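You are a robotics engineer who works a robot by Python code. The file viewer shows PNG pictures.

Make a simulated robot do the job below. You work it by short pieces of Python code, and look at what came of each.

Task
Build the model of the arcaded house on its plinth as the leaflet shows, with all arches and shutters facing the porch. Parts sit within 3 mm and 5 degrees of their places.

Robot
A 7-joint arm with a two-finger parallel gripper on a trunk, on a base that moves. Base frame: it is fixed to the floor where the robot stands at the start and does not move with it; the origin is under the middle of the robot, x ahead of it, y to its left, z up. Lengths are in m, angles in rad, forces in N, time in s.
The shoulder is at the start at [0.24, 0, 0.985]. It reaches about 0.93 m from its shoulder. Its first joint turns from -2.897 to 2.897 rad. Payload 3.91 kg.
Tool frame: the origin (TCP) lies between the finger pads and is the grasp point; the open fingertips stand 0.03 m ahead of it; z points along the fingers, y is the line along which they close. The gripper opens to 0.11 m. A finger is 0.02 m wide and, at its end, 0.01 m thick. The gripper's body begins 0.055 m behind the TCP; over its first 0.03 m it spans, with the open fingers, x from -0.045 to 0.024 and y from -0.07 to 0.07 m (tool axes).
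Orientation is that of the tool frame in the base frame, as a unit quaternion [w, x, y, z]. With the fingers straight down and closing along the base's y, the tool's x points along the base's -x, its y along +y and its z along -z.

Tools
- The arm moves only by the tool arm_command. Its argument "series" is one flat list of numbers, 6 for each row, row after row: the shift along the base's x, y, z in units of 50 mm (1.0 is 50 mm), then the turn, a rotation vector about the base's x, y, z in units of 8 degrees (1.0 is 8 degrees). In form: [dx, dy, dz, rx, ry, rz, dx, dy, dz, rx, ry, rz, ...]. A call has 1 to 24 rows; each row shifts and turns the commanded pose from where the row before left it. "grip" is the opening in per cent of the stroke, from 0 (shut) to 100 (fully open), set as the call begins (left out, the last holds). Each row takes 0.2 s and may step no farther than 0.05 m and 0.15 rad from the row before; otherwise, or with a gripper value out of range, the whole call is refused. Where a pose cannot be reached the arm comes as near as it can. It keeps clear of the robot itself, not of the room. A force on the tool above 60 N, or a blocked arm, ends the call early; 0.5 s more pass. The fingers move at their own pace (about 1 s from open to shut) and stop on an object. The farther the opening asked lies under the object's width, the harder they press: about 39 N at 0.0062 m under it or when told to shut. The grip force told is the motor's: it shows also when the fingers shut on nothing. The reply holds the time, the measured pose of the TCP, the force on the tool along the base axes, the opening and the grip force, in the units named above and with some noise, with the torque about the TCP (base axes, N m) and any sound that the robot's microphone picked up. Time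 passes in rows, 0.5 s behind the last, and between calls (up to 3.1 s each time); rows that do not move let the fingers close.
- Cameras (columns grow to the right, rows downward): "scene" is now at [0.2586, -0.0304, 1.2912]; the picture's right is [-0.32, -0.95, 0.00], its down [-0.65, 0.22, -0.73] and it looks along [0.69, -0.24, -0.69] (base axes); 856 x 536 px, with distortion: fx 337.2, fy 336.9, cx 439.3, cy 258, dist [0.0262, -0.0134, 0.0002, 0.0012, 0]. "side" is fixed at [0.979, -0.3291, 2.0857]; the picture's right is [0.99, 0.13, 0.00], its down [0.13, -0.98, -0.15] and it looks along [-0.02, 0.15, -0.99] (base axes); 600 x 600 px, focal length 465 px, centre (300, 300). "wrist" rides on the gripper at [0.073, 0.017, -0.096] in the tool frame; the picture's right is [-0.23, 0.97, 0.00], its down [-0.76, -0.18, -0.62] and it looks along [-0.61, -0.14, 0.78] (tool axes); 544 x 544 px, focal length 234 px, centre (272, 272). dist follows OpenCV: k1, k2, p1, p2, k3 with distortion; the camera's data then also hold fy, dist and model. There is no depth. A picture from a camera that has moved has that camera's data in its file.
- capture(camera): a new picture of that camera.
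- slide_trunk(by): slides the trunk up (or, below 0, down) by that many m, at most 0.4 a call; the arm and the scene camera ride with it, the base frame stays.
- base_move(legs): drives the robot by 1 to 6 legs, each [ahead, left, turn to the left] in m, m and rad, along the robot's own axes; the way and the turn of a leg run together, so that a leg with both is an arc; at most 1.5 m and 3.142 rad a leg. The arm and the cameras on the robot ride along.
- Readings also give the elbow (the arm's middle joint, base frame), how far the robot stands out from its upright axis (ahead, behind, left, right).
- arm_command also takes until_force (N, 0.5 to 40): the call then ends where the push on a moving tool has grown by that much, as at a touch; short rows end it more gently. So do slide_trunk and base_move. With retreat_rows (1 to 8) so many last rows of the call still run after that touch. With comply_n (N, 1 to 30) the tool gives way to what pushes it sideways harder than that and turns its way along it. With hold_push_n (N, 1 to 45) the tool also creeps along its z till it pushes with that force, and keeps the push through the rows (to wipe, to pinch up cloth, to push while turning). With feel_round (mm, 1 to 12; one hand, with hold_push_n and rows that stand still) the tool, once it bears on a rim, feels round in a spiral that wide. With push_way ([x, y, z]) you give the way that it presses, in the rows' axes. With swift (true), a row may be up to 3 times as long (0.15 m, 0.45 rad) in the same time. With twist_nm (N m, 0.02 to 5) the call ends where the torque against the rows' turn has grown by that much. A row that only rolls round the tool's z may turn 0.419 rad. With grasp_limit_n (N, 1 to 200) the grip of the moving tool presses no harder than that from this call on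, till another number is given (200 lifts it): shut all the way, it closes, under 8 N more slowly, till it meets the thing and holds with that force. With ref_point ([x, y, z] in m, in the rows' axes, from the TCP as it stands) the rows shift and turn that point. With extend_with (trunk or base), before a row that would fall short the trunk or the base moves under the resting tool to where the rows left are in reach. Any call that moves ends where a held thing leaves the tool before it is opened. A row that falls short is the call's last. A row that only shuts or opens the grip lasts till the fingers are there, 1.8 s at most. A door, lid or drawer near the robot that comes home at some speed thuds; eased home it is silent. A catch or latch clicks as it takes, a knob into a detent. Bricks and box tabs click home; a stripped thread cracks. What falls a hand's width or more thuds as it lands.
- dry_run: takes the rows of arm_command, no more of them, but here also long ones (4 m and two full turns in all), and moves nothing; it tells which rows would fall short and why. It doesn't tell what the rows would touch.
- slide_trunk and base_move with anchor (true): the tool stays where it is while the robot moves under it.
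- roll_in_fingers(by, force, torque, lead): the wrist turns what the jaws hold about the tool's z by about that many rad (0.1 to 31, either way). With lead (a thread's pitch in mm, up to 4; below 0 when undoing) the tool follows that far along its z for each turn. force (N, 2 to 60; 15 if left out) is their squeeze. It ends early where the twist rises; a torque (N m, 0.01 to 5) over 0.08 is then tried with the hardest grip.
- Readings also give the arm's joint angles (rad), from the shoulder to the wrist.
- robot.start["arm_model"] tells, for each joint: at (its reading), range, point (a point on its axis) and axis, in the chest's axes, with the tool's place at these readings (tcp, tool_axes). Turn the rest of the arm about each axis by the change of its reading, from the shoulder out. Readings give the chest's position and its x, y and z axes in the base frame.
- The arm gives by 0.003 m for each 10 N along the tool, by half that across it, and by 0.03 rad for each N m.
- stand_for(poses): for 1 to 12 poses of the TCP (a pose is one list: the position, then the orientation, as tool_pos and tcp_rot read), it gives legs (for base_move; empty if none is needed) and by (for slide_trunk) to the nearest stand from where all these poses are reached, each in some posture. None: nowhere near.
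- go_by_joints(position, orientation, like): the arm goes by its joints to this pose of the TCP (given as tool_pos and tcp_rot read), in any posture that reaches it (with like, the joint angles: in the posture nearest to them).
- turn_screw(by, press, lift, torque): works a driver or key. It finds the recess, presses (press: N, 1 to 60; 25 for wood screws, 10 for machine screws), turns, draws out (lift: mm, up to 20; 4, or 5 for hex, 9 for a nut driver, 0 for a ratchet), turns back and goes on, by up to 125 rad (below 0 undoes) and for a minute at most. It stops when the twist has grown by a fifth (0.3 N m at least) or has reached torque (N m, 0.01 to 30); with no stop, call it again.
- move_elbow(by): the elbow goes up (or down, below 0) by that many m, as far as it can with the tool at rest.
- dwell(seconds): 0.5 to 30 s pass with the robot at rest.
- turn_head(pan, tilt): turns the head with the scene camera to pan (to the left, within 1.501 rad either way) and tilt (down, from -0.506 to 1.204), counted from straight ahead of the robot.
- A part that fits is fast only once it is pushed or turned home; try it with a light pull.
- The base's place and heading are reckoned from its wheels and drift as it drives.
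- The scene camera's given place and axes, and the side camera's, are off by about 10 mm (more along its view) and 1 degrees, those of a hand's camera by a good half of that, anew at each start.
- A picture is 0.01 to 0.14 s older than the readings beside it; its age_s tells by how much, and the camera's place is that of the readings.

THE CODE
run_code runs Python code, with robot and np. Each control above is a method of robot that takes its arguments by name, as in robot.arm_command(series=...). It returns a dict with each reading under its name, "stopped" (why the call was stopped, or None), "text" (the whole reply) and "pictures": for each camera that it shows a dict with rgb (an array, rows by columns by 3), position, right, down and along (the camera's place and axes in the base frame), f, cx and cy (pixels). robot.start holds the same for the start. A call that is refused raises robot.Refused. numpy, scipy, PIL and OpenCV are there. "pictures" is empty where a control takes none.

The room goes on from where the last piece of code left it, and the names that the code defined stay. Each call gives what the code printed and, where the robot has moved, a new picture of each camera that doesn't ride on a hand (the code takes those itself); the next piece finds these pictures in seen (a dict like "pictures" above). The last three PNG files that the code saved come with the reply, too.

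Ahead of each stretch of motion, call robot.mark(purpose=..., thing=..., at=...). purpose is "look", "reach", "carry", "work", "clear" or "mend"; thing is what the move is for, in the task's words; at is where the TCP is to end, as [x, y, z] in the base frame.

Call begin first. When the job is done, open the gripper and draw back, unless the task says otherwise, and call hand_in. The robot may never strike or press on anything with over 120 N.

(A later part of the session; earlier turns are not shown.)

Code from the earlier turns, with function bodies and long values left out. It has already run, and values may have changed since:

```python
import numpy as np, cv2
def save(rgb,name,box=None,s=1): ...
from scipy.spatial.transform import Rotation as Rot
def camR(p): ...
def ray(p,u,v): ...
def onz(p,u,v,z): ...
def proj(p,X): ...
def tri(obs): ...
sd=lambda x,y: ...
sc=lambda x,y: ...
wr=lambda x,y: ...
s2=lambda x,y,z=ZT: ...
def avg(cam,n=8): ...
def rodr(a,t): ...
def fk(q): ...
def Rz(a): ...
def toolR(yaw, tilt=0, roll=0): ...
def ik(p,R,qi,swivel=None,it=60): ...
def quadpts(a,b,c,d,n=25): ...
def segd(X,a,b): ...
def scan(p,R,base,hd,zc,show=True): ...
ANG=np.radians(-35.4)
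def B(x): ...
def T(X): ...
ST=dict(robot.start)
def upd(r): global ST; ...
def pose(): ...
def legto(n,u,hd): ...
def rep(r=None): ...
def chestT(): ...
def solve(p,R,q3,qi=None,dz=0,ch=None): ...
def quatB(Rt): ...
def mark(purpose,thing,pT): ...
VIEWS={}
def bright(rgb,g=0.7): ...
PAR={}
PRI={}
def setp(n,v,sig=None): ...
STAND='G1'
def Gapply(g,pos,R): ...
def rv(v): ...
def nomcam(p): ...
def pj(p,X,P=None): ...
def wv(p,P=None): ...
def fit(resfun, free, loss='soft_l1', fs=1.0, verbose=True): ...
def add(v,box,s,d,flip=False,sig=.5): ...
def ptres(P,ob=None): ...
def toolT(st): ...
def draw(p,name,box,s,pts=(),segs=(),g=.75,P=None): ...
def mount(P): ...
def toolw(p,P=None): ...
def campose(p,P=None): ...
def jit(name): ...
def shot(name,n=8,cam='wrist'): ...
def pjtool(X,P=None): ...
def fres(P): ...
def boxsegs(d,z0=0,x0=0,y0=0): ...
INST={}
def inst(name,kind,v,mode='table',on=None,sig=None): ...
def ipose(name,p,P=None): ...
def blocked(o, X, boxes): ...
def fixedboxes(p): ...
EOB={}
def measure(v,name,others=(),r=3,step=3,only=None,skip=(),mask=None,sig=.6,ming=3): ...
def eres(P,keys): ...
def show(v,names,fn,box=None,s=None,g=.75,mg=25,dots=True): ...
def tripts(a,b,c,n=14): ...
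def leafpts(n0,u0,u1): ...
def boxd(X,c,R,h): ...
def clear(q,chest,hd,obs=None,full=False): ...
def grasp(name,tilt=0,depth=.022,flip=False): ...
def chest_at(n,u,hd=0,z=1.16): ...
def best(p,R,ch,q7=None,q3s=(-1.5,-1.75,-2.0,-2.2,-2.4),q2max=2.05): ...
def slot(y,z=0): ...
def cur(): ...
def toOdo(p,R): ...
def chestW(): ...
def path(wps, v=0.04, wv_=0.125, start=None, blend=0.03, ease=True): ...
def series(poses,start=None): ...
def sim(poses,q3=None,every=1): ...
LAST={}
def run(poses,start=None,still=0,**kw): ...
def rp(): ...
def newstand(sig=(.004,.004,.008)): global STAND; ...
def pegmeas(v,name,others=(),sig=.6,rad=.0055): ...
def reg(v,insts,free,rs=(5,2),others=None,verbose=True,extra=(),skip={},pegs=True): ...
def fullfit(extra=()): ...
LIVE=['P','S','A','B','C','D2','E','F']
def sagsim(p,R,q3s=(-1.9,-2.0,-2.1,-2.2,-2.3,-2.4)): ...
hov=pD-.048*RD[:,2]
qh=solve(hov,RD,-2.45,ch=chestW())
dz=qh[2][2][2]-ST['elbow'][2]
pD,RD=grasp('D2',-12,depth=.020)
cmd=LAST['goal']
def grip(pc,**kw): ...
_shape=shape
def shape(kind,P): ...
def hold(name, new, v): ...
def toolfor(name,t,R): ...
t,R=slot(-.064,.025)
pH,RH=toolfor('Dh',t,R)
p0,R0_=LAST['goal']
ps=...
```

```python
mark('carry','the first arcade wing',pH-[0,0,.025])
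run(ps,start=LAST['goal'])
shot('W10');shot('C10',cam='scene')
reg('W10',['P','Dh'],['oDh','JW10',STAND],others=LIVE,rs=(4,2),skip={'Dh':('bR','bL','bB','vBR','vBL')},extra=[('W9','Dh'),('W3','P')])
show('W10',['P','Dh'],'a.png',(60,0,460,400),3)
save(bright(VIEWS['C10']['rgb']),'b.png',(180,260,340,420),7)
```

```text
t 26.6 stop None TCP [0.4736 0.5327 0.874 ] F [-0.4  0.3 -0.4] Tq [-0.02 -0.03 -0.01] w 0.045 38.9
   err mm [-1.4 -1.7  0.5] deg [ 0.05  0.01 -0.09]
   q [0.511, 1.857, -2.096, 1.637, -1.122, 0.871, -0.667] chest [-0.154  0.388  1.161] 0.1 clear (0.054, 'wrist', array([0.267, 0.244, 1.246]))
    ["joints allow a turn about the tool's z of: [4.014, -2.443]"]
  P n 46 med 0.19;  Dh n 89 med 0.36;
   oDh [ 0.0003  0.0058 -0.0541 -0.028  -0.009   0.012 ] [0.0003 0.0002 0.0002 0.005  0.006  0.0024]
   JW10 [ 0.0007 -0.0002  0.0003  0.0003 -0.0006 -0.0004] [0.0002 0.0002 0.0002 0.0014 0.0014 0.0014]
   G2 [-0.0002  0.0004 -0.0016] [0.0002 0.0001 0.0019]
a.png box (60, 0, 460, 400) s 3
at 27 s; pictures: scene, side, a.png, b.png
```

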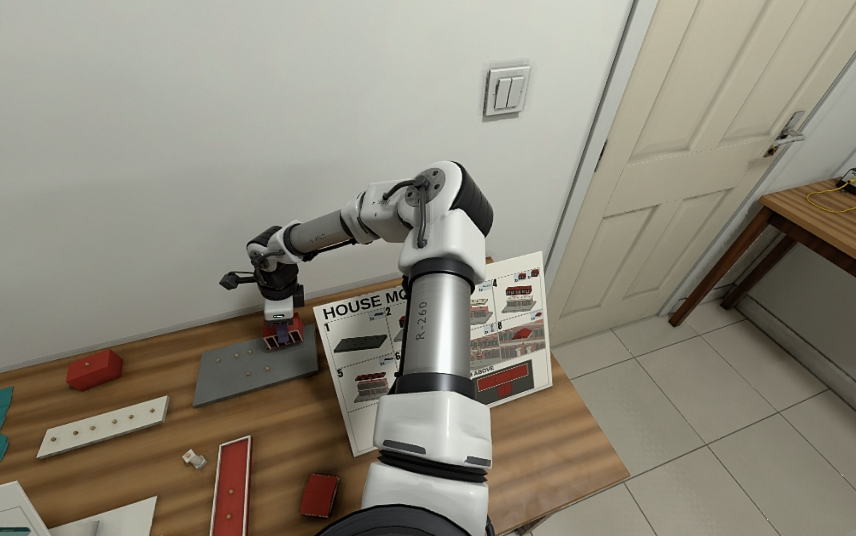

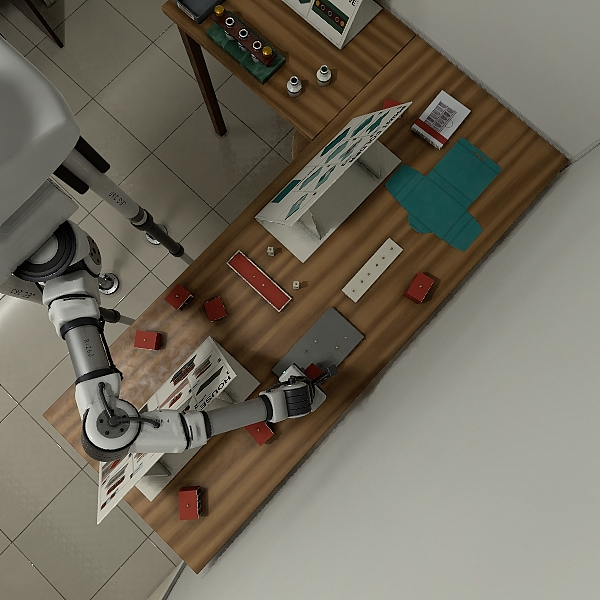

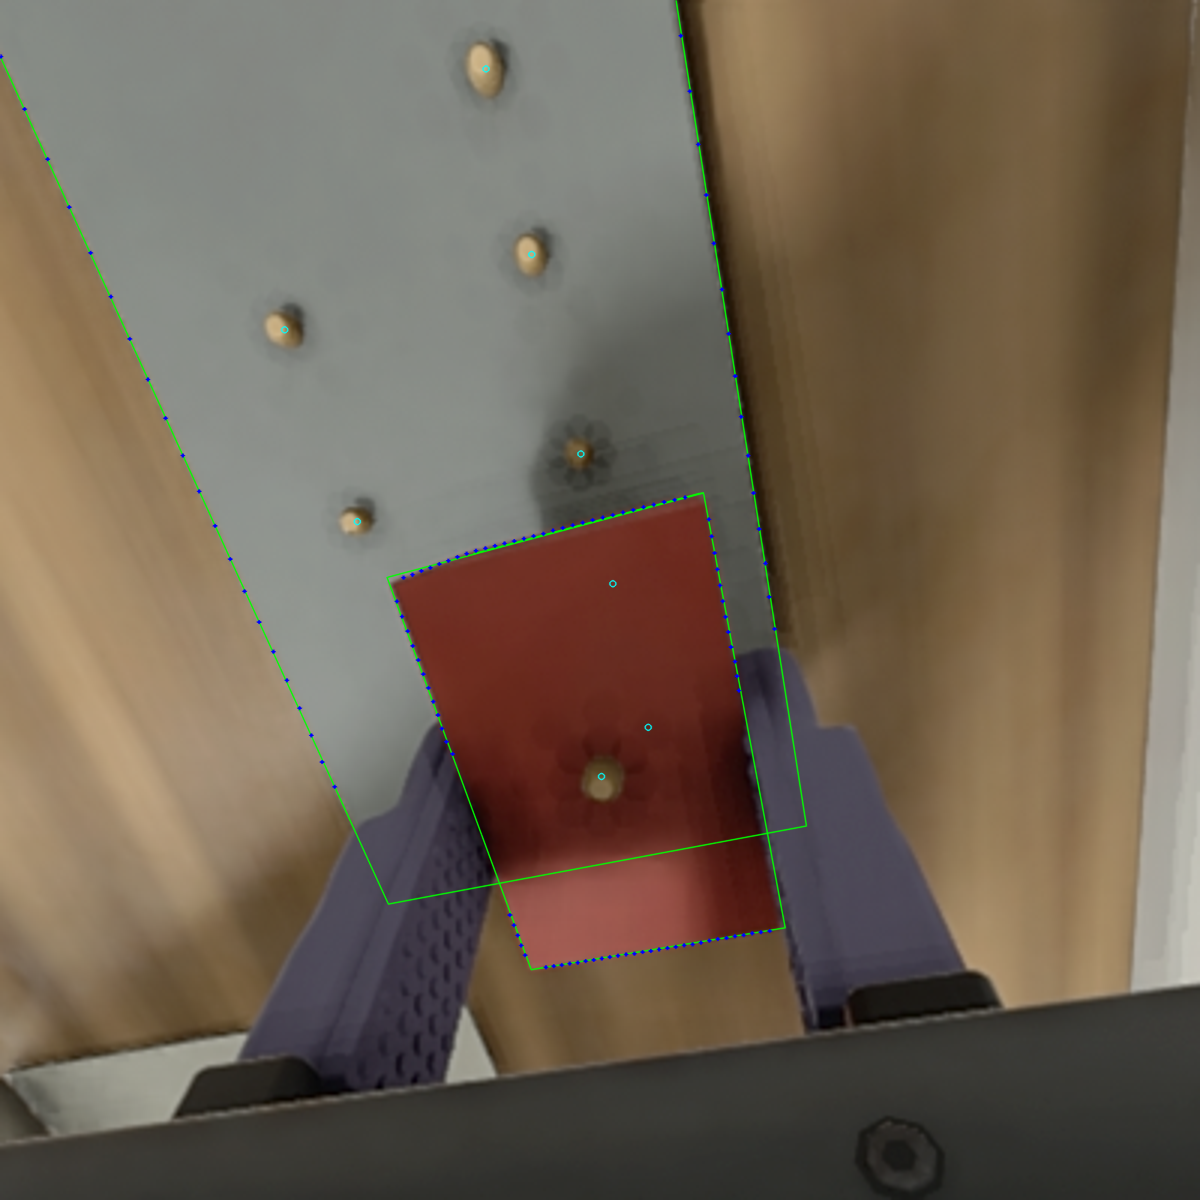

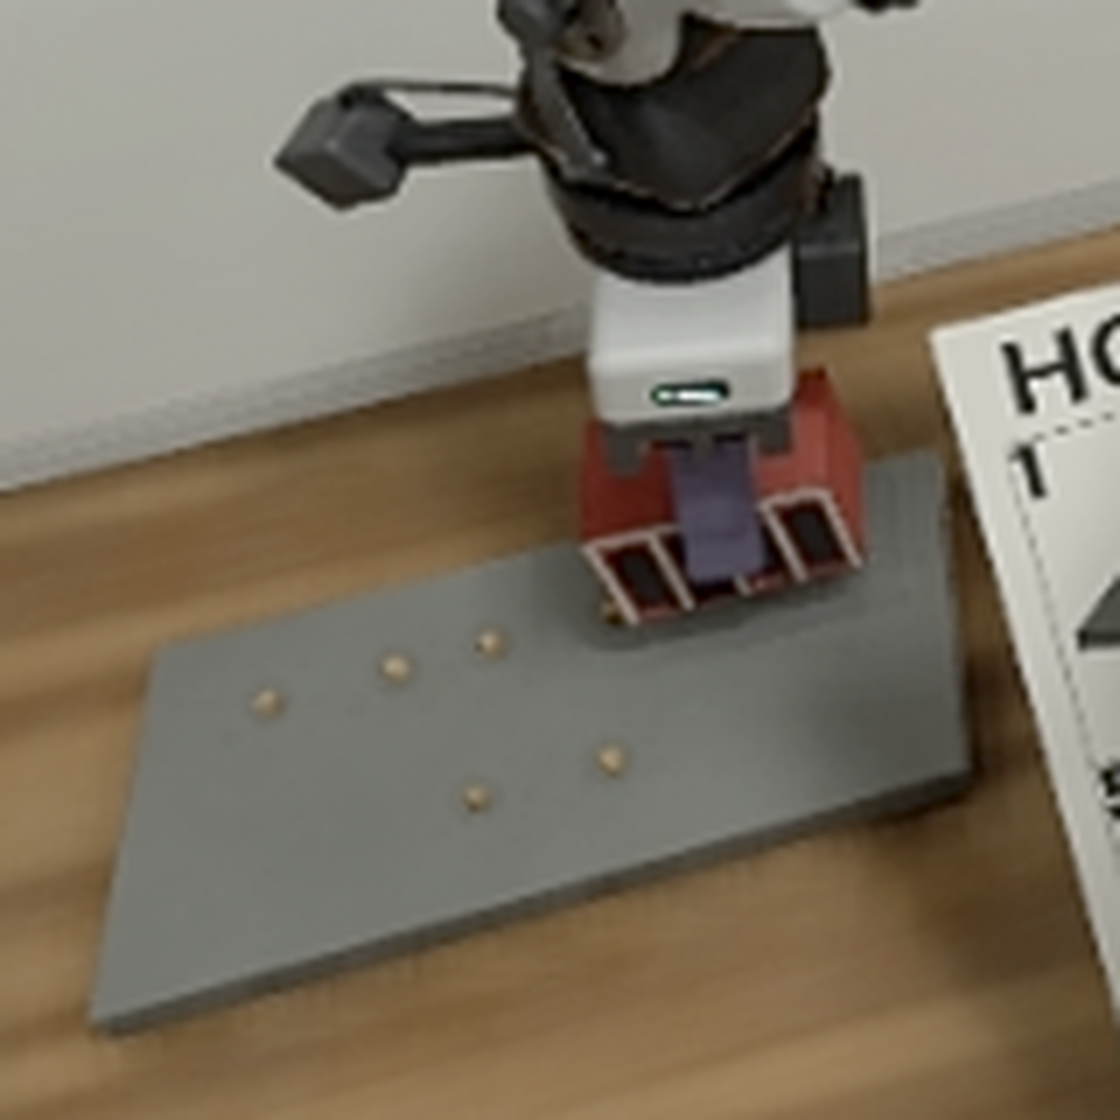

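```python
_measure=measure
def measure(v,name,others=(),r=3,**kw):
    _measure(v,name,others,r=r,**kw);e=EOB[(v,name)]
    if not len(e['k']): return 0
    p=VIEWS[v];t,R=ipose(name,p);segs,pts,boxes=shape(INST[name]['kind'],PAR);o,Rc=campose(p);own=[(t+R@c,R,h-.00015) for c,h in boxes]
    keep=np.ones(len(e['k']),bool);cen=t+R@boxes[0][0]
    for i,(k,s,nn) in enumerate(zip(e['k'],e['s'],e['n'])):
        a,b=np.array(segs[k][0]),np.array(segs[k][1]);X=t+R@(a+s*(b-a));u=pj(p,X)[0];dr=(b-a)/np.linalg.norm(b-a)
        inward=np.sign((pj(p,X+.02*(cen-X))[0]-u)@nn)
        for k2,(a2,b2) in segs.items():
            a2,b2=np.array(a2),np.array(b2)
            if k2==k or abs((b2-a2)@dr)<.99*np.linalg.norm(b2-a2): continue
            X2=t+R@(a2+s*(b2-a2))
            if (X2-o)@Rc[:,2]<.02 or blocked(o,X2[None],own)[0]: continue
            d=(pj(p,X2)[0]-u)@nn*inward
            if -3.5<d<0: keep[i]=False
            elif 0<=d<3.5: e['w'][i]*=.4
    EOB[(v,name)]={kk:([x for x,m in zip(vv,keep) if m] if kk=='k' else vv[keep]) for kk,vv in e.items()}
    return int(keep.sum())
def heldprior(name):
    Rg=INST[name]['GR'];y=Rg.T@[0,1,0];y*=np.sign(y[0]);r_=np.cross([1,0,0],y)
    m=PRI['o'+name][0];m[3:]=r_;PRI['o'+name]=(m,np.array([.002,.001,.0008,.004,.006,.005]));print('pad prior',r_)
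heldprior('Dh')
for v in('W9','W10'): measure(v,'Dh',LIVE,r=2.5)
reg('W10',['P','Dh'],['oDh','JW10',STAND,('d_wing',[0]),('pegs',[0,1,2,3,4])],others=LIVE,rs=(2.5,2),extra=[('W9','Dh'),('W3','P'),('W2','P'),('C1','P'),('S0','P')])
def offs(v,name,t,R):
    t1,R1=ipose(name,VIEWS[v]);d=t-t1;r_=Rot.from_matrix(R@R1.T).as_rotvec();print('to go mm',(d*1e3).round(2),'deg',np.degrees(r_).round(2));return d,r_,t1
def corrected(v,name,t,R):
    # new commanded pose that brings the held part from where picture v shows it to (t,R)
    d,r_,t1=offs(v,name,t,R);tt,Rt=toolw(VIEWS[v]);p0,R0_=LAST['goal']
    return p0+(t+rv(r_)@(tt-t1)-tt),rv(r_)@R0_
t,R=slot(-PAR['pegs'][1],.010);g=corrected('W10','Dh',t,R);print(g[0])
show('W10',['Dh'],'a.png',mg=15)
```

```text
pad prior [ 0.     -0.0031 -0.0026]
  P n 46 med 0.16;  Dh n 84 med 0.19;
   oDh [-0.0002  0.006  -0.0545 -0.0024 -0.0008 -0.0005] [0.0002 0.0002 0.0003 0.0035 0.0049 0.0026]
   JW10 [ 0.0007 -0.0002  0.0003  0.0002 -0.0006 -0.0004] [0.0002 0.0002 0.0002 0.0014 0.0014 0.0014]
   G2 [-0.0002  0.0005 -0.0016] [0.0002 0.0001 0.0019]
   d_wing [0.0461 0.0701 0.045 ] [0.0002]
   pegs [0.0179 0.0635 0.0269 0.0267 0.0188 0.0036] [0.0001 0.0002 0.0002 0.0002 0.0002]
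to go mm [  0.8    2.49 -15.71] deg [-0.3  -0.2   0.58]
[0.4757 0.5373 0.8578]
a.png box (174, 149, 335, 338) s 6
at 27 s; pictures: a.png
```

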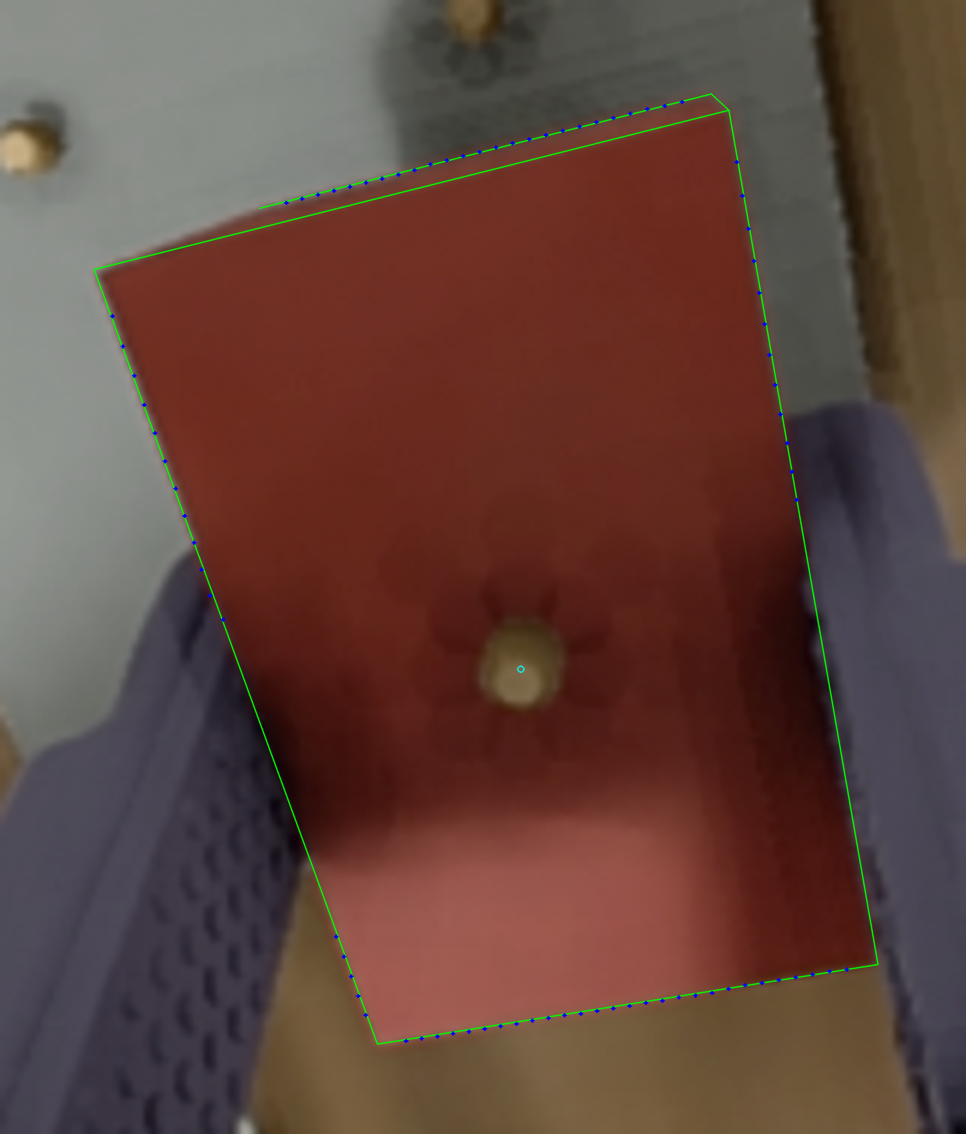

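```python
def go(g,v=.04,**kw):
    c=LAST['goal'];wps=g if isinstance(g,list) else [g];return run(path(wps,v=v,start=c),start=c,**kw)
go(g,v=.012)
shot('W11')
reg('W11',['P','Dh'],['oDh','JW11'],others=LIVE,rs=(3,2),extra=[('W9','Dh'),('W10','Dh')])
t,R=slot(-PAR['pegs'][1],0);g=corrected('W11','Dh',t,R);print(g[0]);sagsim(*g,q3s=(-1.9,-2.0,-2.1))
```

```text
t 27.5 stop None TCP [0.4756 0.5363 0.8575] F [-0.6 -0.  -0.8] Tq [-0.04 -0.04 -0.01] w 0.045 38.9
   err mm [-0.1 -1.  -0.3] deg [0.3  0.28 0.06]
   q [0.494, 1.827, -2.114, 1.62, -1.141, 0.857, -0.672] chest [-0.154  0.389  1.161] 0.1 clear (0.046, 'wrist', array([0.271, 0.248, 1.235]))
    ["joints allow a turn about the tool's z of: [4.014, -2.269]"]
  P n 43 med 0.22;  Dh n 84 med 0.14;
   oDh [-0.0003  0.006  -0.0544 -0.0038  0.0004 -0.0007] [0.0002 0.0001 0.0002 0.0033 0.0044 0.0022]
   JW11 [-0.0005 -0.0001  0.0008  0.0003  0.0013 -0.0005] [0.0002 0.0002 0.0002 0.0014 0.0014 0.0012]
to go mm [ 0.45 -1.07 -9.74] deg [-0.18 -0.44 -0.18]
[0.4757 0.5363 0.8481]
-1.9 True [ 0.58  1.61 -1.9   1.61 -1.43  1.06 -0.58] {'up': 0.086, 'el': 0.016, 'fore': 0.026, 'wrist': 0.031, 'neck': 0.093, 'body': 0.097, 'cam': 0.163, 'fing': 0.147, 'wall': 0.06}
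-2.0 True [ 0.54  1.7  -2.    1.61 -1.32  0.96 -0.61] {'up': 0.11, 'el': 0.038, 'fore': 0.038, 'wrist': 0.035, 'neck': 0.093, 'body': 0.097, 'cam': 0.163, 'fing': 0.147, 'wall': 0.06}
-2.1 True [ 0.5   1.79 -2.1   1.61 -1.21  0.87 -0.64] {'up': 0.134, 'el': 0.057, 'fore': 0.047, 'wrist': 0.039, 'neck': 0.093, 'body': 0.097, 'cam': 0.163, 'fing': 0.147, 'wall': 0.06}
at 28 s; pictures: scene, side
```

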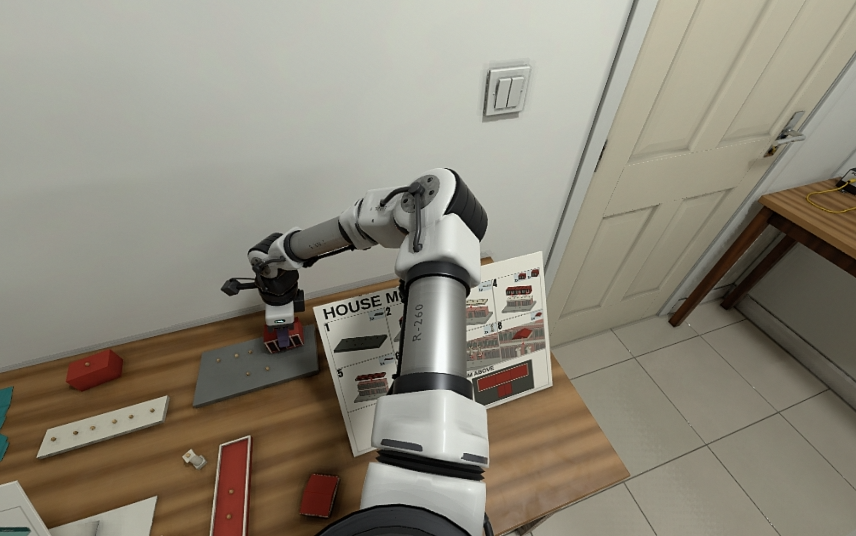

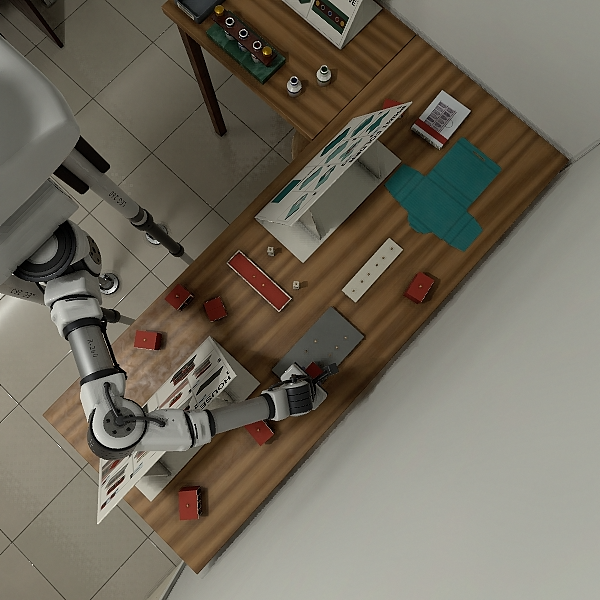

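```python
def lower(g,over=.002,uf=10,step=.002,first=.0015):
    c=LAST['goal'];z0=c[0][2]-first;z1=g[0][2]-over;n=max(1,int(np.ceil((z0-z1)/step)))
    ps=[(np.r_[g[0][:2],z],g[1]) for z in np.linspace(z0,z1,n+1)]
    return run(ps,start=c,until_force=uf)
r=lower(g)
shot('W12')
reg('W12',['P','Dh'],['oDh','JW12'],others=LIVE,rs=(3,2))
offs('W12','Dh',t,R);show('W12',['P','Dh'],'a.png',(60,0,460,400),3)
```

```text
t 29.2 stop None TCP [0.4758 0.5366 0.8481] F [ 1.7 -1.6  3.8] Tq [0.02 0.01 0.04] w 0.045 38.6
   err mm [0.1 0.2 2. ] deg [-0.   -0.16 -0.16]
   q [0.485, 1.819, -2.133, 1.62, -1.168, 0.834, -0.656] chest [-0.154  0.388  1.162] 0.1 clear (0.04, 'wrist', array([0.273, 0.251, 1.232]))
    ["joints allow a turn about the tool's z of: [4.014, -2.443]"]
  P n 42 med 0.21;  Dh n 82 med 0.16;
   oDh [-0.0002  0.006  -0.0543 -0.002   0.0001 -0.003 ] [0.0003 0.0002 0.0003 0.0037 0.0052 0.0031]
   JW12 [-0.0011 -0.0012  0.0005 -0.0001  0.0017  0.0019] [0.0001 0.0002 0.0002 0.0014 0.0014 0.0012]
to go mm [-0.12  0.12 -0.04] deg [0.23 0.43 0.22]
a.png box (60, 0, 460, 400) s 3
at 29 s; pictures: scene, side, a.png
```

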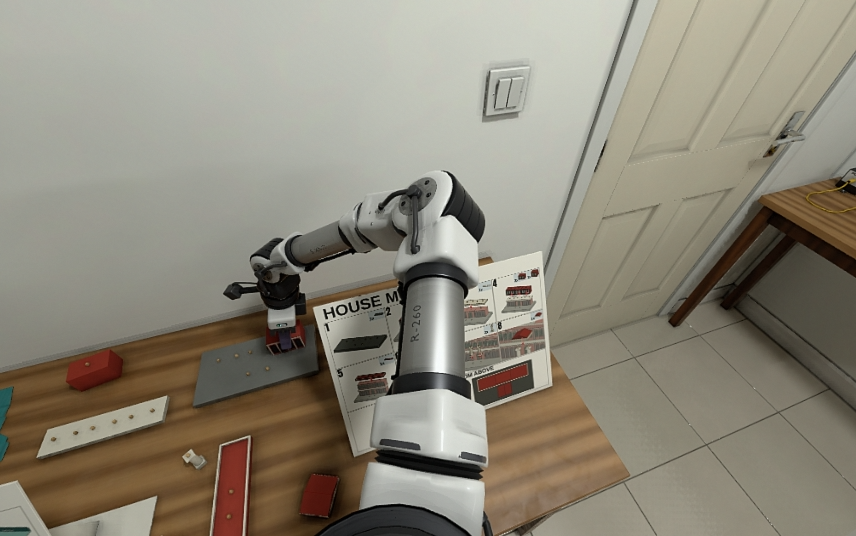

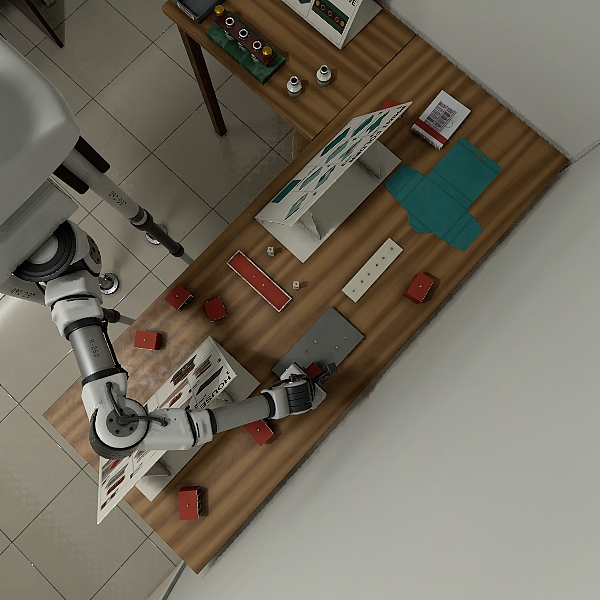

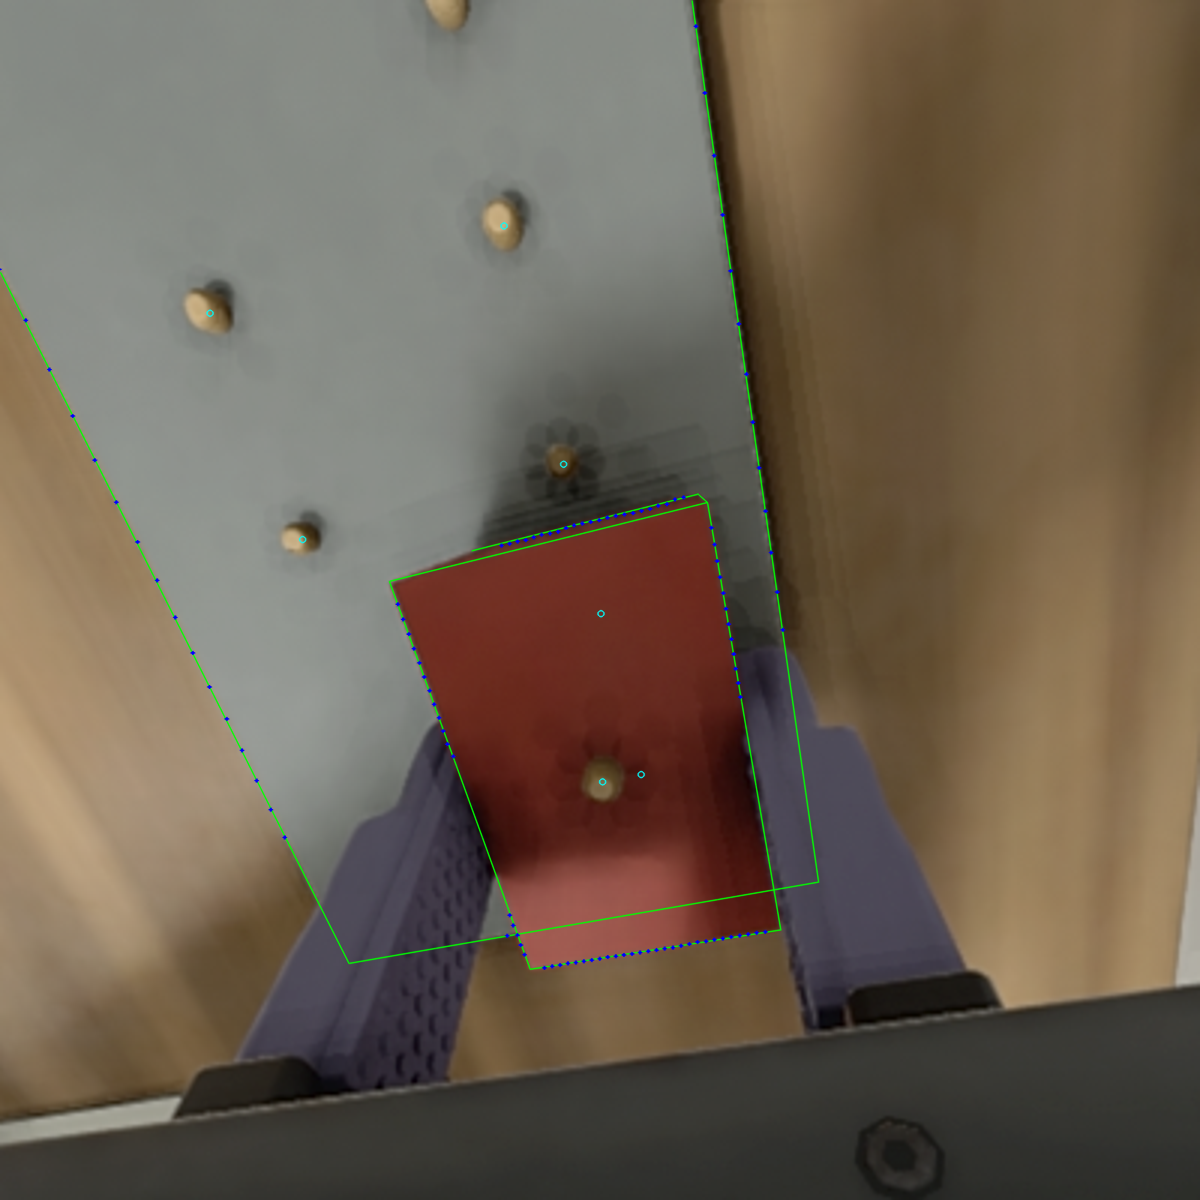

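```python
mark('work','the first arcade wing',LAST['goal'][0])
c=LAST['goal'];run([(c[0]-[0,0,.0015],c[1]),(c[0]-[0,0,.003],c[1])],start=c)
def placed(held,name,on,v,sig=(.0007,.0007,.0003,.002,.002,.01)):
    inst(name,INST[held]['kind'],v,'on',on=on,sig=sig);LIVE[LIVE.index(held)]=name
g_=PAR['pegs'];hP=PAR['d_plinth'][2]
placed('Dh','Dp','P',[g_[2],-g_[1],hP,0,0,0])
c=LAST['goal'];up=(c[0]+[0,0,.085],c[1])
mark('clear','the first arcade wing',up[0])
r=run([(c[0]+[0,0,.004],c[1])],start=c,grip=62,still=1)
go(up,v=.04)
shot('W13');reg('W13',['P','Dp'],['oP','oDp'],others=LIVE,rs=(3,2));show('W13',['P','Dp'],'a.png',(60,0,460,400),3)
for n,u in[(-.29,.68),(-.31,.66),(-.33,.66)]:
    ch=chest_at(n,u);print('base',n,u)
    p,R=grasp('B',0,flip=True);print('  B',best(p,R,ch,q3s=(-1.2,-1.5,-1.7,-1.9,-2.1)))
    Rp=toolR(-np.pi/2);pp=slot(0)[0]+[0,0,.053];print('  place',best(pp,Rp,ch,q3s=(-1.7,)),best(pp,Rp,ch,q3s=(-2.,)))
    p,R=grasp('F',0);print('  F',best(p,R,ch,q3s=(-2.,)))
```

```text
t 29.9 stop None TCP [0.4761 0.5367 0.848 ] F [-0.6 -3.3 13.8] Tq [0.01 0.31 0.04] w 0.045 38.5
   err mm [0.4 0.3 4.9] deg [0.11 0.28 0.04]
   q [0.483, 1.813, -2.131, 1.613, -1.162, 0.841, -0.663] chest [-0.155  0.389  1.161] 0.1 clear (0.04, 'wrist', array([0.273, 0.251, 1.229]))
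    ["joints allow a turn about the tool's z of: [4.014, -2.443]"]
t 30.8 stop None TCP [0.4742 0.5377 0.8457] F [ 0.3 -0.4 -0.1] Tq [0.03 0.02 0.01] w 0.068 0.1
   err mm [-1.5  1.3 -1.4] deg [0.16 0.13 0.02]
   q [0.482, 1.815, -2.135, 1.618, -1.169, 0.834, -0.654] chest [-0.153  0.39   1.16 ] 0.1 clear (0.039, 'wrist', array([0.274, 0.253, 1.229]))
    ["joints allow a turn about the tool's z of: [4.014, -2.443]"]
t 32.0 stop None TCP [0.4732 0.5361 0.9275] F [-0.4 -0.8  0.7] Tq [ 0.03 -0.01  0.02] w 0.068 0.1
   err mm [-2.5 -0.3 -0.6] deg [0.01 0.08 0.02]
   q [0.546, 1.92, -2.002, 1.667, -1.096, 0.958, -0.658] chest [-0.153  0.388  1.159] 0.1 clear (0.059, 'body', array([0.257, 0.238, 1.269]))
    ["joints allow a turn about the tool's z of: [3.84, -2.443]"]
  P n 85 med 0.2;  Dp n 96 med 0.29;
   oP [ 0.4475  0.606  -0.0065] [0.0001 0.0001 0.0017]
   oDp [ 0.027  -0.0638  0.0161 -0.0004  0.0002 -0.0105] [0.0002 0.0002 0.0003 0.002  0.002  0.0044]
a.png box (60, 0, 460, 400) s 3
base -0.29 0.68
  B (0.067, -1.7, 'fing', array([ 2.37,  1.13, -1.7 ,  2.14, -2.01,  1.7 , -0.86]))
  place (-0.001, -1.7, 'el', array([ 0.98,  1.41, -1.7 ,  1.65, -1.74,  1.46,  2.26])) (0.051, -2.0, 'el', array([ 0.89,  1.72, -2.  ,  1.65, -1.44,  1.13,  2.27]))
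  F (-0.001, -2.0, 'wall', array([ 0.13,  1.61, -2.  ,  1.15, -1.35,  1.2 ,  2.37]))
base -0.31 0.66
  B (0.067, -1.7, 'fing', array([ 2.33,  1.1 , -1.7 ,  2.18, -2.03,  1.74, -0.8 ]))
  place (-0.0, -1.7, 'el', array([ 0.9 ,  1.42, -1.7 ,  1.58, -1.72,  1.44,  2.27])) (0.049, -2.0, 'el', array([ 0.82,  1.71, -2.  ,  1.58, -1.42,  1.14,  2.27]))
  F (-0.001, -2.0, 'wall', array([ 0.04,  1.58, -2.  ,  0.98, -1.31,  1.22,  2.29]))
base -0.33 0.66
  B (0.067, -1.7, 'fing', array([ 2.26,  1.13, -1.7 ,  2.15, -2.01,  1.71, -0.75]))
  place (0.008, -1.7, 'el', array([ 0.85,  1.43, -1.7 ,  1.5 , -1.7 ,  1.43,  2.23])) (0.051, -2.0, 'el', array([ 0.78,  1.7 , -2.  ,  1.5 , -1.4 ,  1.16,  2.23]))
  F (-0.001, -2.0, 'wall', array([-0.02,  1.56, -2.  ,  0.84, -1.28,  1.25,  2.21]))
at 32 s; pictures: scene, side, a.png
```

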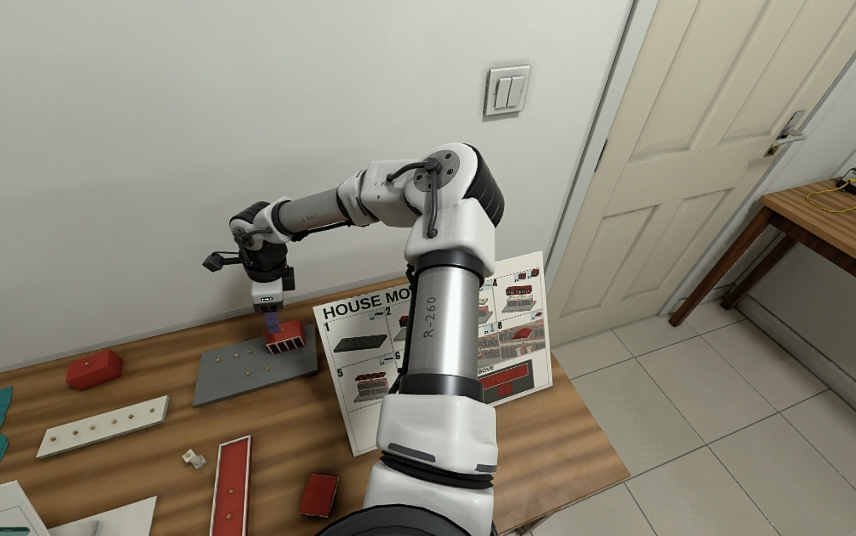

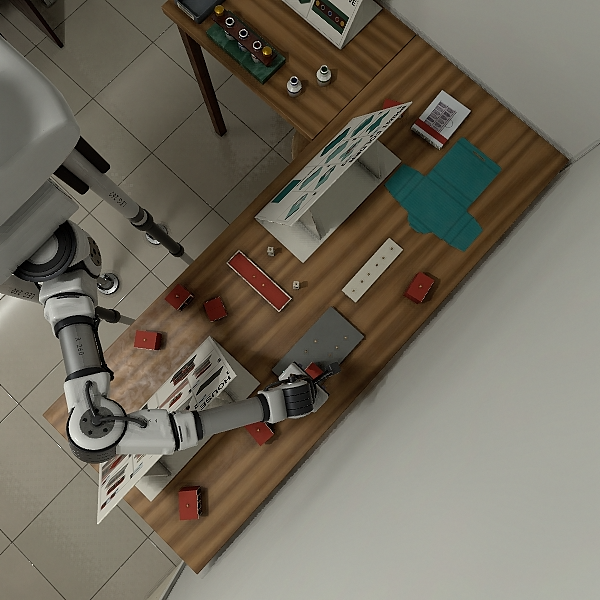

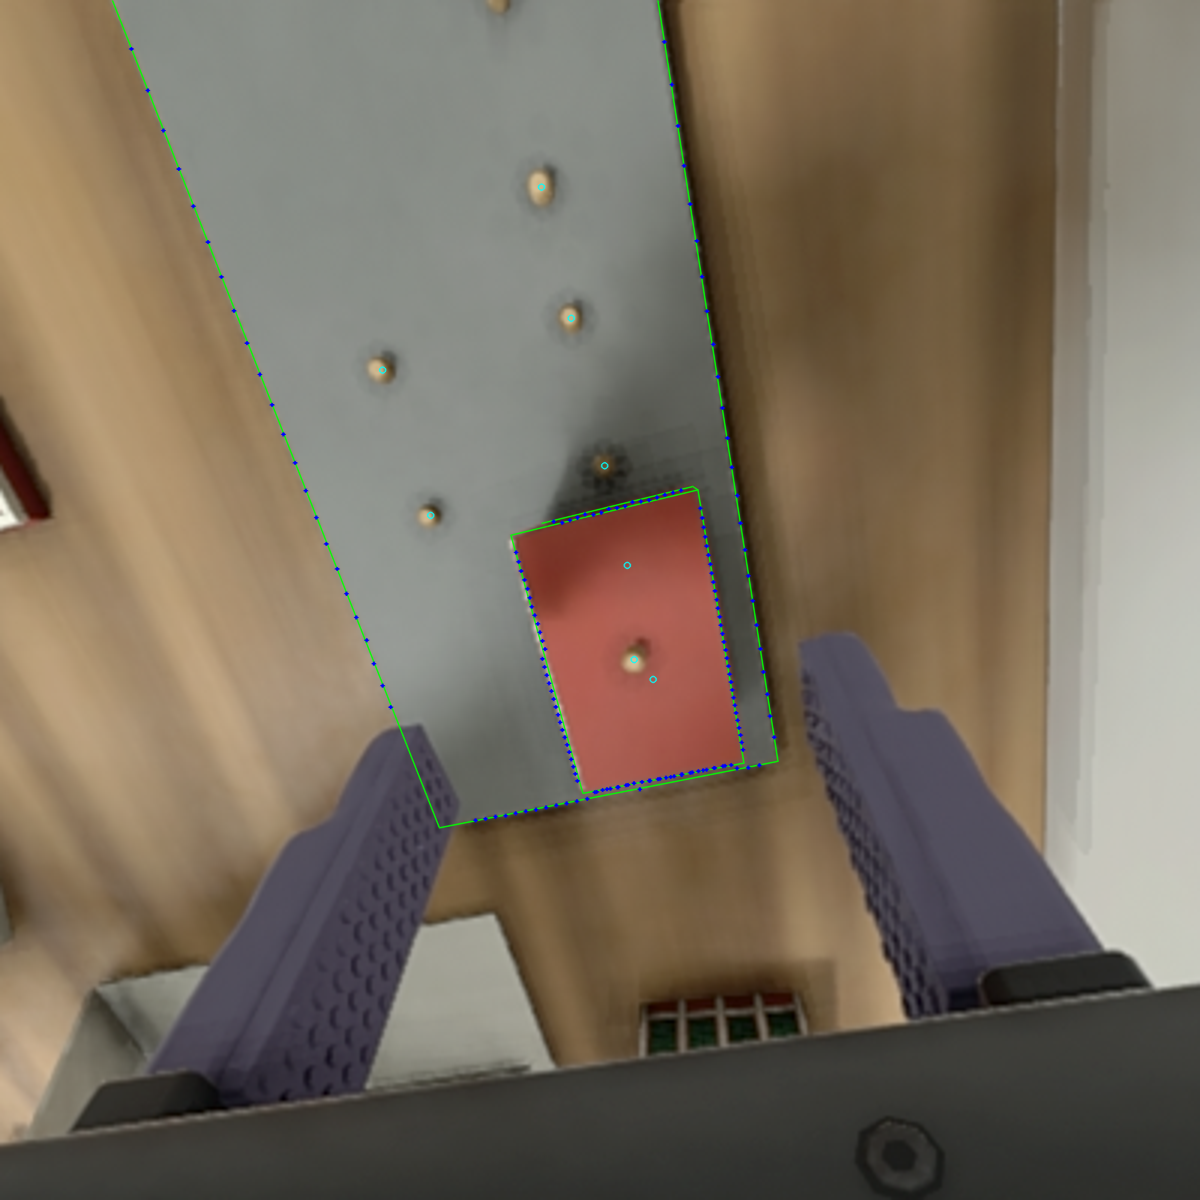

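```python
def legW(n,u,hd=0):
    p,R=toOdo([n,u,0],Rz(hd));return legto(p[0],p[1],np.arctan2(R[1,0],R[0,0]))
pB,RB=grasp('B',0,flip=True)
mark('reach','the door block',pB)
r=upd(robot.base_move(legs=[legW(-.30,.68)],anchor=True));newstand();rp()
shot('W14');reg('W14',['P','Dp'],[STAND,'JW14'],others=LIVE,rs=(8,4,2))
LAST['goal']=cur()
hB=pB+[0,0,.075]
ps=path([(np.array([.27,.57,.985]),toolR(np.radians(70))),(np.array([.12,.44,.96]),toolR(np.radians(48))),(hB,RB)],v=.045)
sim(ps);sim(ps,q3=-1.6,every=2)
print(robot.dry_run(series=series(ps))['text'])
```

```text
t 38.4 stop None TCP [0.4739 0.5411 0.928 ] F [-0.5 -0.1  1. ] Tq [ 0.   -0.02  0.  ] w 0.068 0.1
   err mm [-1.8  4.7 -0.1] deg [-0.    0.04  0.37]
   q [1.042, 1.859, -1.969, 1.546, -1.038, 1.117, -1.258] chest [-0.161  0.682  1.161] 0.7 clear (0.062, 'wall', array([0.146, 0.401, 1.25 ]))
  P n 85 med 0.25;  Dp n 96 med 0.39;
   G3 [-0.0003 -0.0044 -0.0097] [0.0005 0.0005 0.002 ]
   JW14 [-0.     -0.      0.0003  0.0002 -0.0008 -0.0003] [0.0004 0.0004 0.0002 0.0014 0.0013 0.0015]
0 [0.46  0.538 0.932] [ 1.07  1.89 -1.97  1.61 -1.05  1.1  -1.21]  (0.048, 'body', array([0.135, 0.395, 1.26 ]))
1 [0.422 0.545 0.942] [ 1.14  1.97 -1.97  1.77 -1.06  1.04 -1.07]  (0.046, 'body', array([0.111, 0.391, 1.29 ]))
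2 [0.38  0.552 0.954] [ 1.21  2.07 -1.97  1.94 -1.08  0.99 -0.93]  (0.056, 'body', array([0.084, 0.394, 1.323]))
3 [0.337 0.559 0.966] [ 1.28  2.18 -1.95  2.1  -1.09  0.95 -0.79] LIMIT (0.059, 'body', array([0.059, 0.402, 1.356]))
4 [0.295 0.565 0.978] [ 1.36  2.28 -1.91  2.24 -1.09  0.9  -0.67] LIMIT (0.057, 'body', array([0.032, 0.416, 1.387]))
5 [0.257 0.556 0.982] [ 1.46  2.36 -1.88  2.35 -1.09  0.86 -0.61] LIMIT (0.058, 'body', array([0.001, 0.426, 1.408]))
6 [0.223 0.529 0.977] [ 1.6   2.39 -1.88  2.41 -1.1   0.82 -0.61] LIMIT (0.053, 'fing', array([-0.034,  0.427,  1.416]))
7 [0.189 0.5   0.972] [ 1.74  2.41 -1.89  2.45 -1.12  0.78 -0.63] LIMIT (0.048, 'fing', array([-0.069,  0.431,  1.42 ]))
8 [0.156 0.471 0.966] [ 1.87  2.42 -1.92  2.47 -1.14  0.76 -0.67] LIMIT (0.062, 'fing', array([-0.102,  0.436,  1.423]))
9 [0.126 0.44  0.958] [ 1.98  2.41 -1.96  2.46 -1.16  0.74 -0.72] LIMIT (0.086, 'fing', array([-0.129,  0.439,  1.42 ]))
10 [0.109 0.403 0.944] [ 2.01  2.36 -2.04  2.4  -1.19  0.74 -0.75] LIMIT (0.095, 'fing', array([-0.143,  0.43 ,  1.406]))
11 [0.098 0.363 0.926] [ 2.01  2.3  -2.12  2.3  -1.21  0.75 -0.79] LIMIT (0.099, 'fing', array([-0.152,  0.416,  1.388]))
12 [0.088 0.328 0.911] [ 2.01  2.24 -2.17  2.21 -1.22  0.76 -0.82] LIMIT (0.102, 'fing', array([-0.159,  0.404,  1.37 ]))
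13 [0.084 0.316 0.906] [ 2.01  2.22 -2.19  2.17 -1.22  0.76 -0.83] LIMIT (0.103, 'fing', array([-0.161,  0.4  ,  1.363]))
0 [0.46  0.538 0.932] [ 1.15  1.53 -1.6   1.61 -1.44  1.45 -1.09]  (0.043, 'wrist', array([0.119, 0.37 , 1.144]))
2 [0.38  0.552 0.954] [ 1.31  1.6  -1.6   1.94 -1.47  1.45 -0.78]  (0.056, 'body', array([0.066, 0.344, 1.171]))
4 [0.295 0.565 0.978] [ 1.46  1.76 -1.6   2.24 -1.42  1.41 -0.49]  (0.057, 'body', array([0.014, 0.335, 1.229]))
6 [0.223 0.529 0.977] [ 1.71  1.83 -1.6   2.41 -1.42  1.36 -0.42]  (0.053, 'fing', array([-0.073,  0.333,  1.252]))
8 [0.156 0.471 0.966] [ 2.02  1.75 -1.6   2.47 -1.48  1.41 -0.48]  (0.062, 'fing', array([-0.18 ,  0.347,  1.226]))
10 [0.109 0.403 0.944] [ 2.23  1.54 -1.6   2.4  -1.61  1.57 -0.6 ]  (0.095, 'fing', array([-0.251,  0.375,  1.15 ]))
12 [0.088 0.328 0.911] [ 2.29  1.37 -1.6   2.21 -1.75  1.67 -0.74]  (0.102, 'fing', array([-0.267,  0.394,  1.088]))
13 [0.084 0.316 0.906] [ 2.3   1.35 -1.6   2.17 -1.77  1.67 -0.76]  (0.103, 'fing', array([-0.267,  0.396,  1.082]))
would fall short: row 10, 11, 12, 13, 14 (row 10: the arm would meet the robot's body; short by 0.027 m and 0.052 rad; another posture of the arm reaches the last pose; with extend_with the robot looks for a place from which the rows are in reach)
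at 38 s; pictures: scene, side
```

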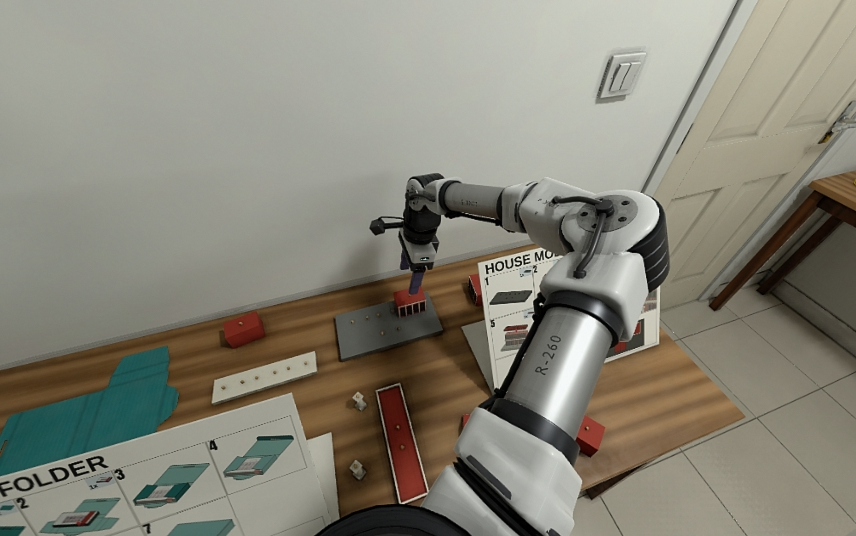

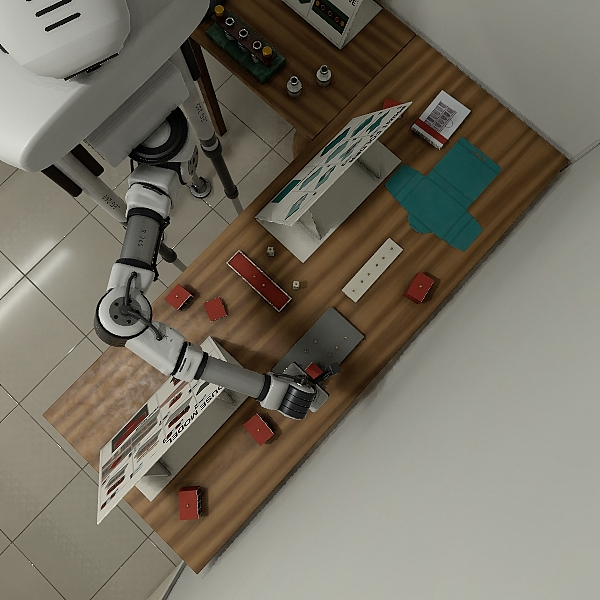

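```python
def baseW():
    x,y,h=ST['robot x, y, heading'];g=PAR[STAND];return Gapply(g,np.r_[T([x,y]),0],np.eye(3))[0],h-ANG+g[2]
def asnow(pose_,b):
    # the pose that, from the present stand, is like pose_ from stand b=(n,u,heading)
    b0,h0=baseW();M=Rz(h0-b[2]);return M@(pose_[0]-[b[0],b[1],0])+b0,M@pose_[1]
def dry(ps):
    s=series(ps,LAST['goal'])
    if len(ps)>24:
        idx=np.unique(np.round(np.linspace(0,len(ps)-1,24)).astype(int));s=series([ps[i] for i in idx],LAST['goal'])
    return robot.dry_run(series=s)['text']
print(baseW())
for b in[(-.38,.68,-10),(-.40,.68,-15),(-.42,.68,-10),(-.40,.66,-20),(-.44,.66,0)]:
    b=(b[0],b[1],np.radians(b[2]))
    h2=asnow((hB,RB),b);g2=asnow((pB,RB),b)
    ps=path([(np.array([.30,.56,.98]),toolR(np.radians(72))),(h2[0]+[0,0,.06],h2[1]),g2],v=.045,start=LAST['goal'])
    print(np.round(b,2),h2[0],dry(ps))
    ch=chest_at(*b);Rp=toolR(-np.pi/2);pp=slot(0)[0]+[0,0,.053];print('  place',best(pp,Rp,ch,q3s=(-1.7,)),best(pp,Rp,ch,q3s=(-2.,)))
```

```text
(array([-0.3005,  0.6844,  0.    ]), np.float64(0.00419250067310767))
[-0.38  0.68 -0.17] [0.2213 0.4085 0.9057] every row is in reach
  place (0.025, -1.7, 'el', array([ 0.5 ,  1.45, -1.7 ,  1.24, -1.64,  1.41,  2.15])) (0.056, -2.0, 'el', array([ 0.44,  1.66, -2.  ,  1.24, -1.34,  1.2 ,  2.13]))
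[-0.4   0.68 -0.26] [0.2626 0.4603 0.9057] every row is in reach
  place (0.032, -1.7, 'el', array([ 0.31,  1.45, -1.7 ,  1.1 , -1.62,  1.4 ,  2.11])) (0.058, -2.0, 'el', array([ 0.26,  1.63, -2.  ,  1.1 , -1.31,  1.22,  2.09]))
[-0.42  0.68 -0.17] [0.2606 0.4156 0.9057] every row is in reach
  place (0.049, -1.7, 'el', array([ 0.37,  1.46, -1.7 ,  1.  , -1.6 ,  1.4 ,  2.03])) (0.061, -2.0, 'wall', array([ 0.33,  1.61, -2.  ,  1.  , -1.29,  1.24,  2.01]))
[-0.4   0.66 -0.35] [0.2731 0.529  0.9057] every row is in reach
  place (0.025, -1.7, 'el', array([ 0.14,  1.46, -1.7 ,  1.06, -1.61,  1.4 ,  2.15])) (0.051, -2.0, 'el', array([ 0.09,  1.62, -2.  ,  1.06, -1.3 ,  1.23,  2.13]))
[-0.44  0.66  0.  ] [0.2254 0.3424 0.9057] every row is in reach
  place (0.061, -1.7, 'wall', array([ 0.51,  1.46, -1.7 ,  0.86, -1.57,  1.4 ,  1.93])) (0.061, -2.0, 'wall', array([ 0.47,  1.59, -2.  ,  0.86, -1.27,  1.26,  1.91]))
at 38 s; pictures: scene, side
```

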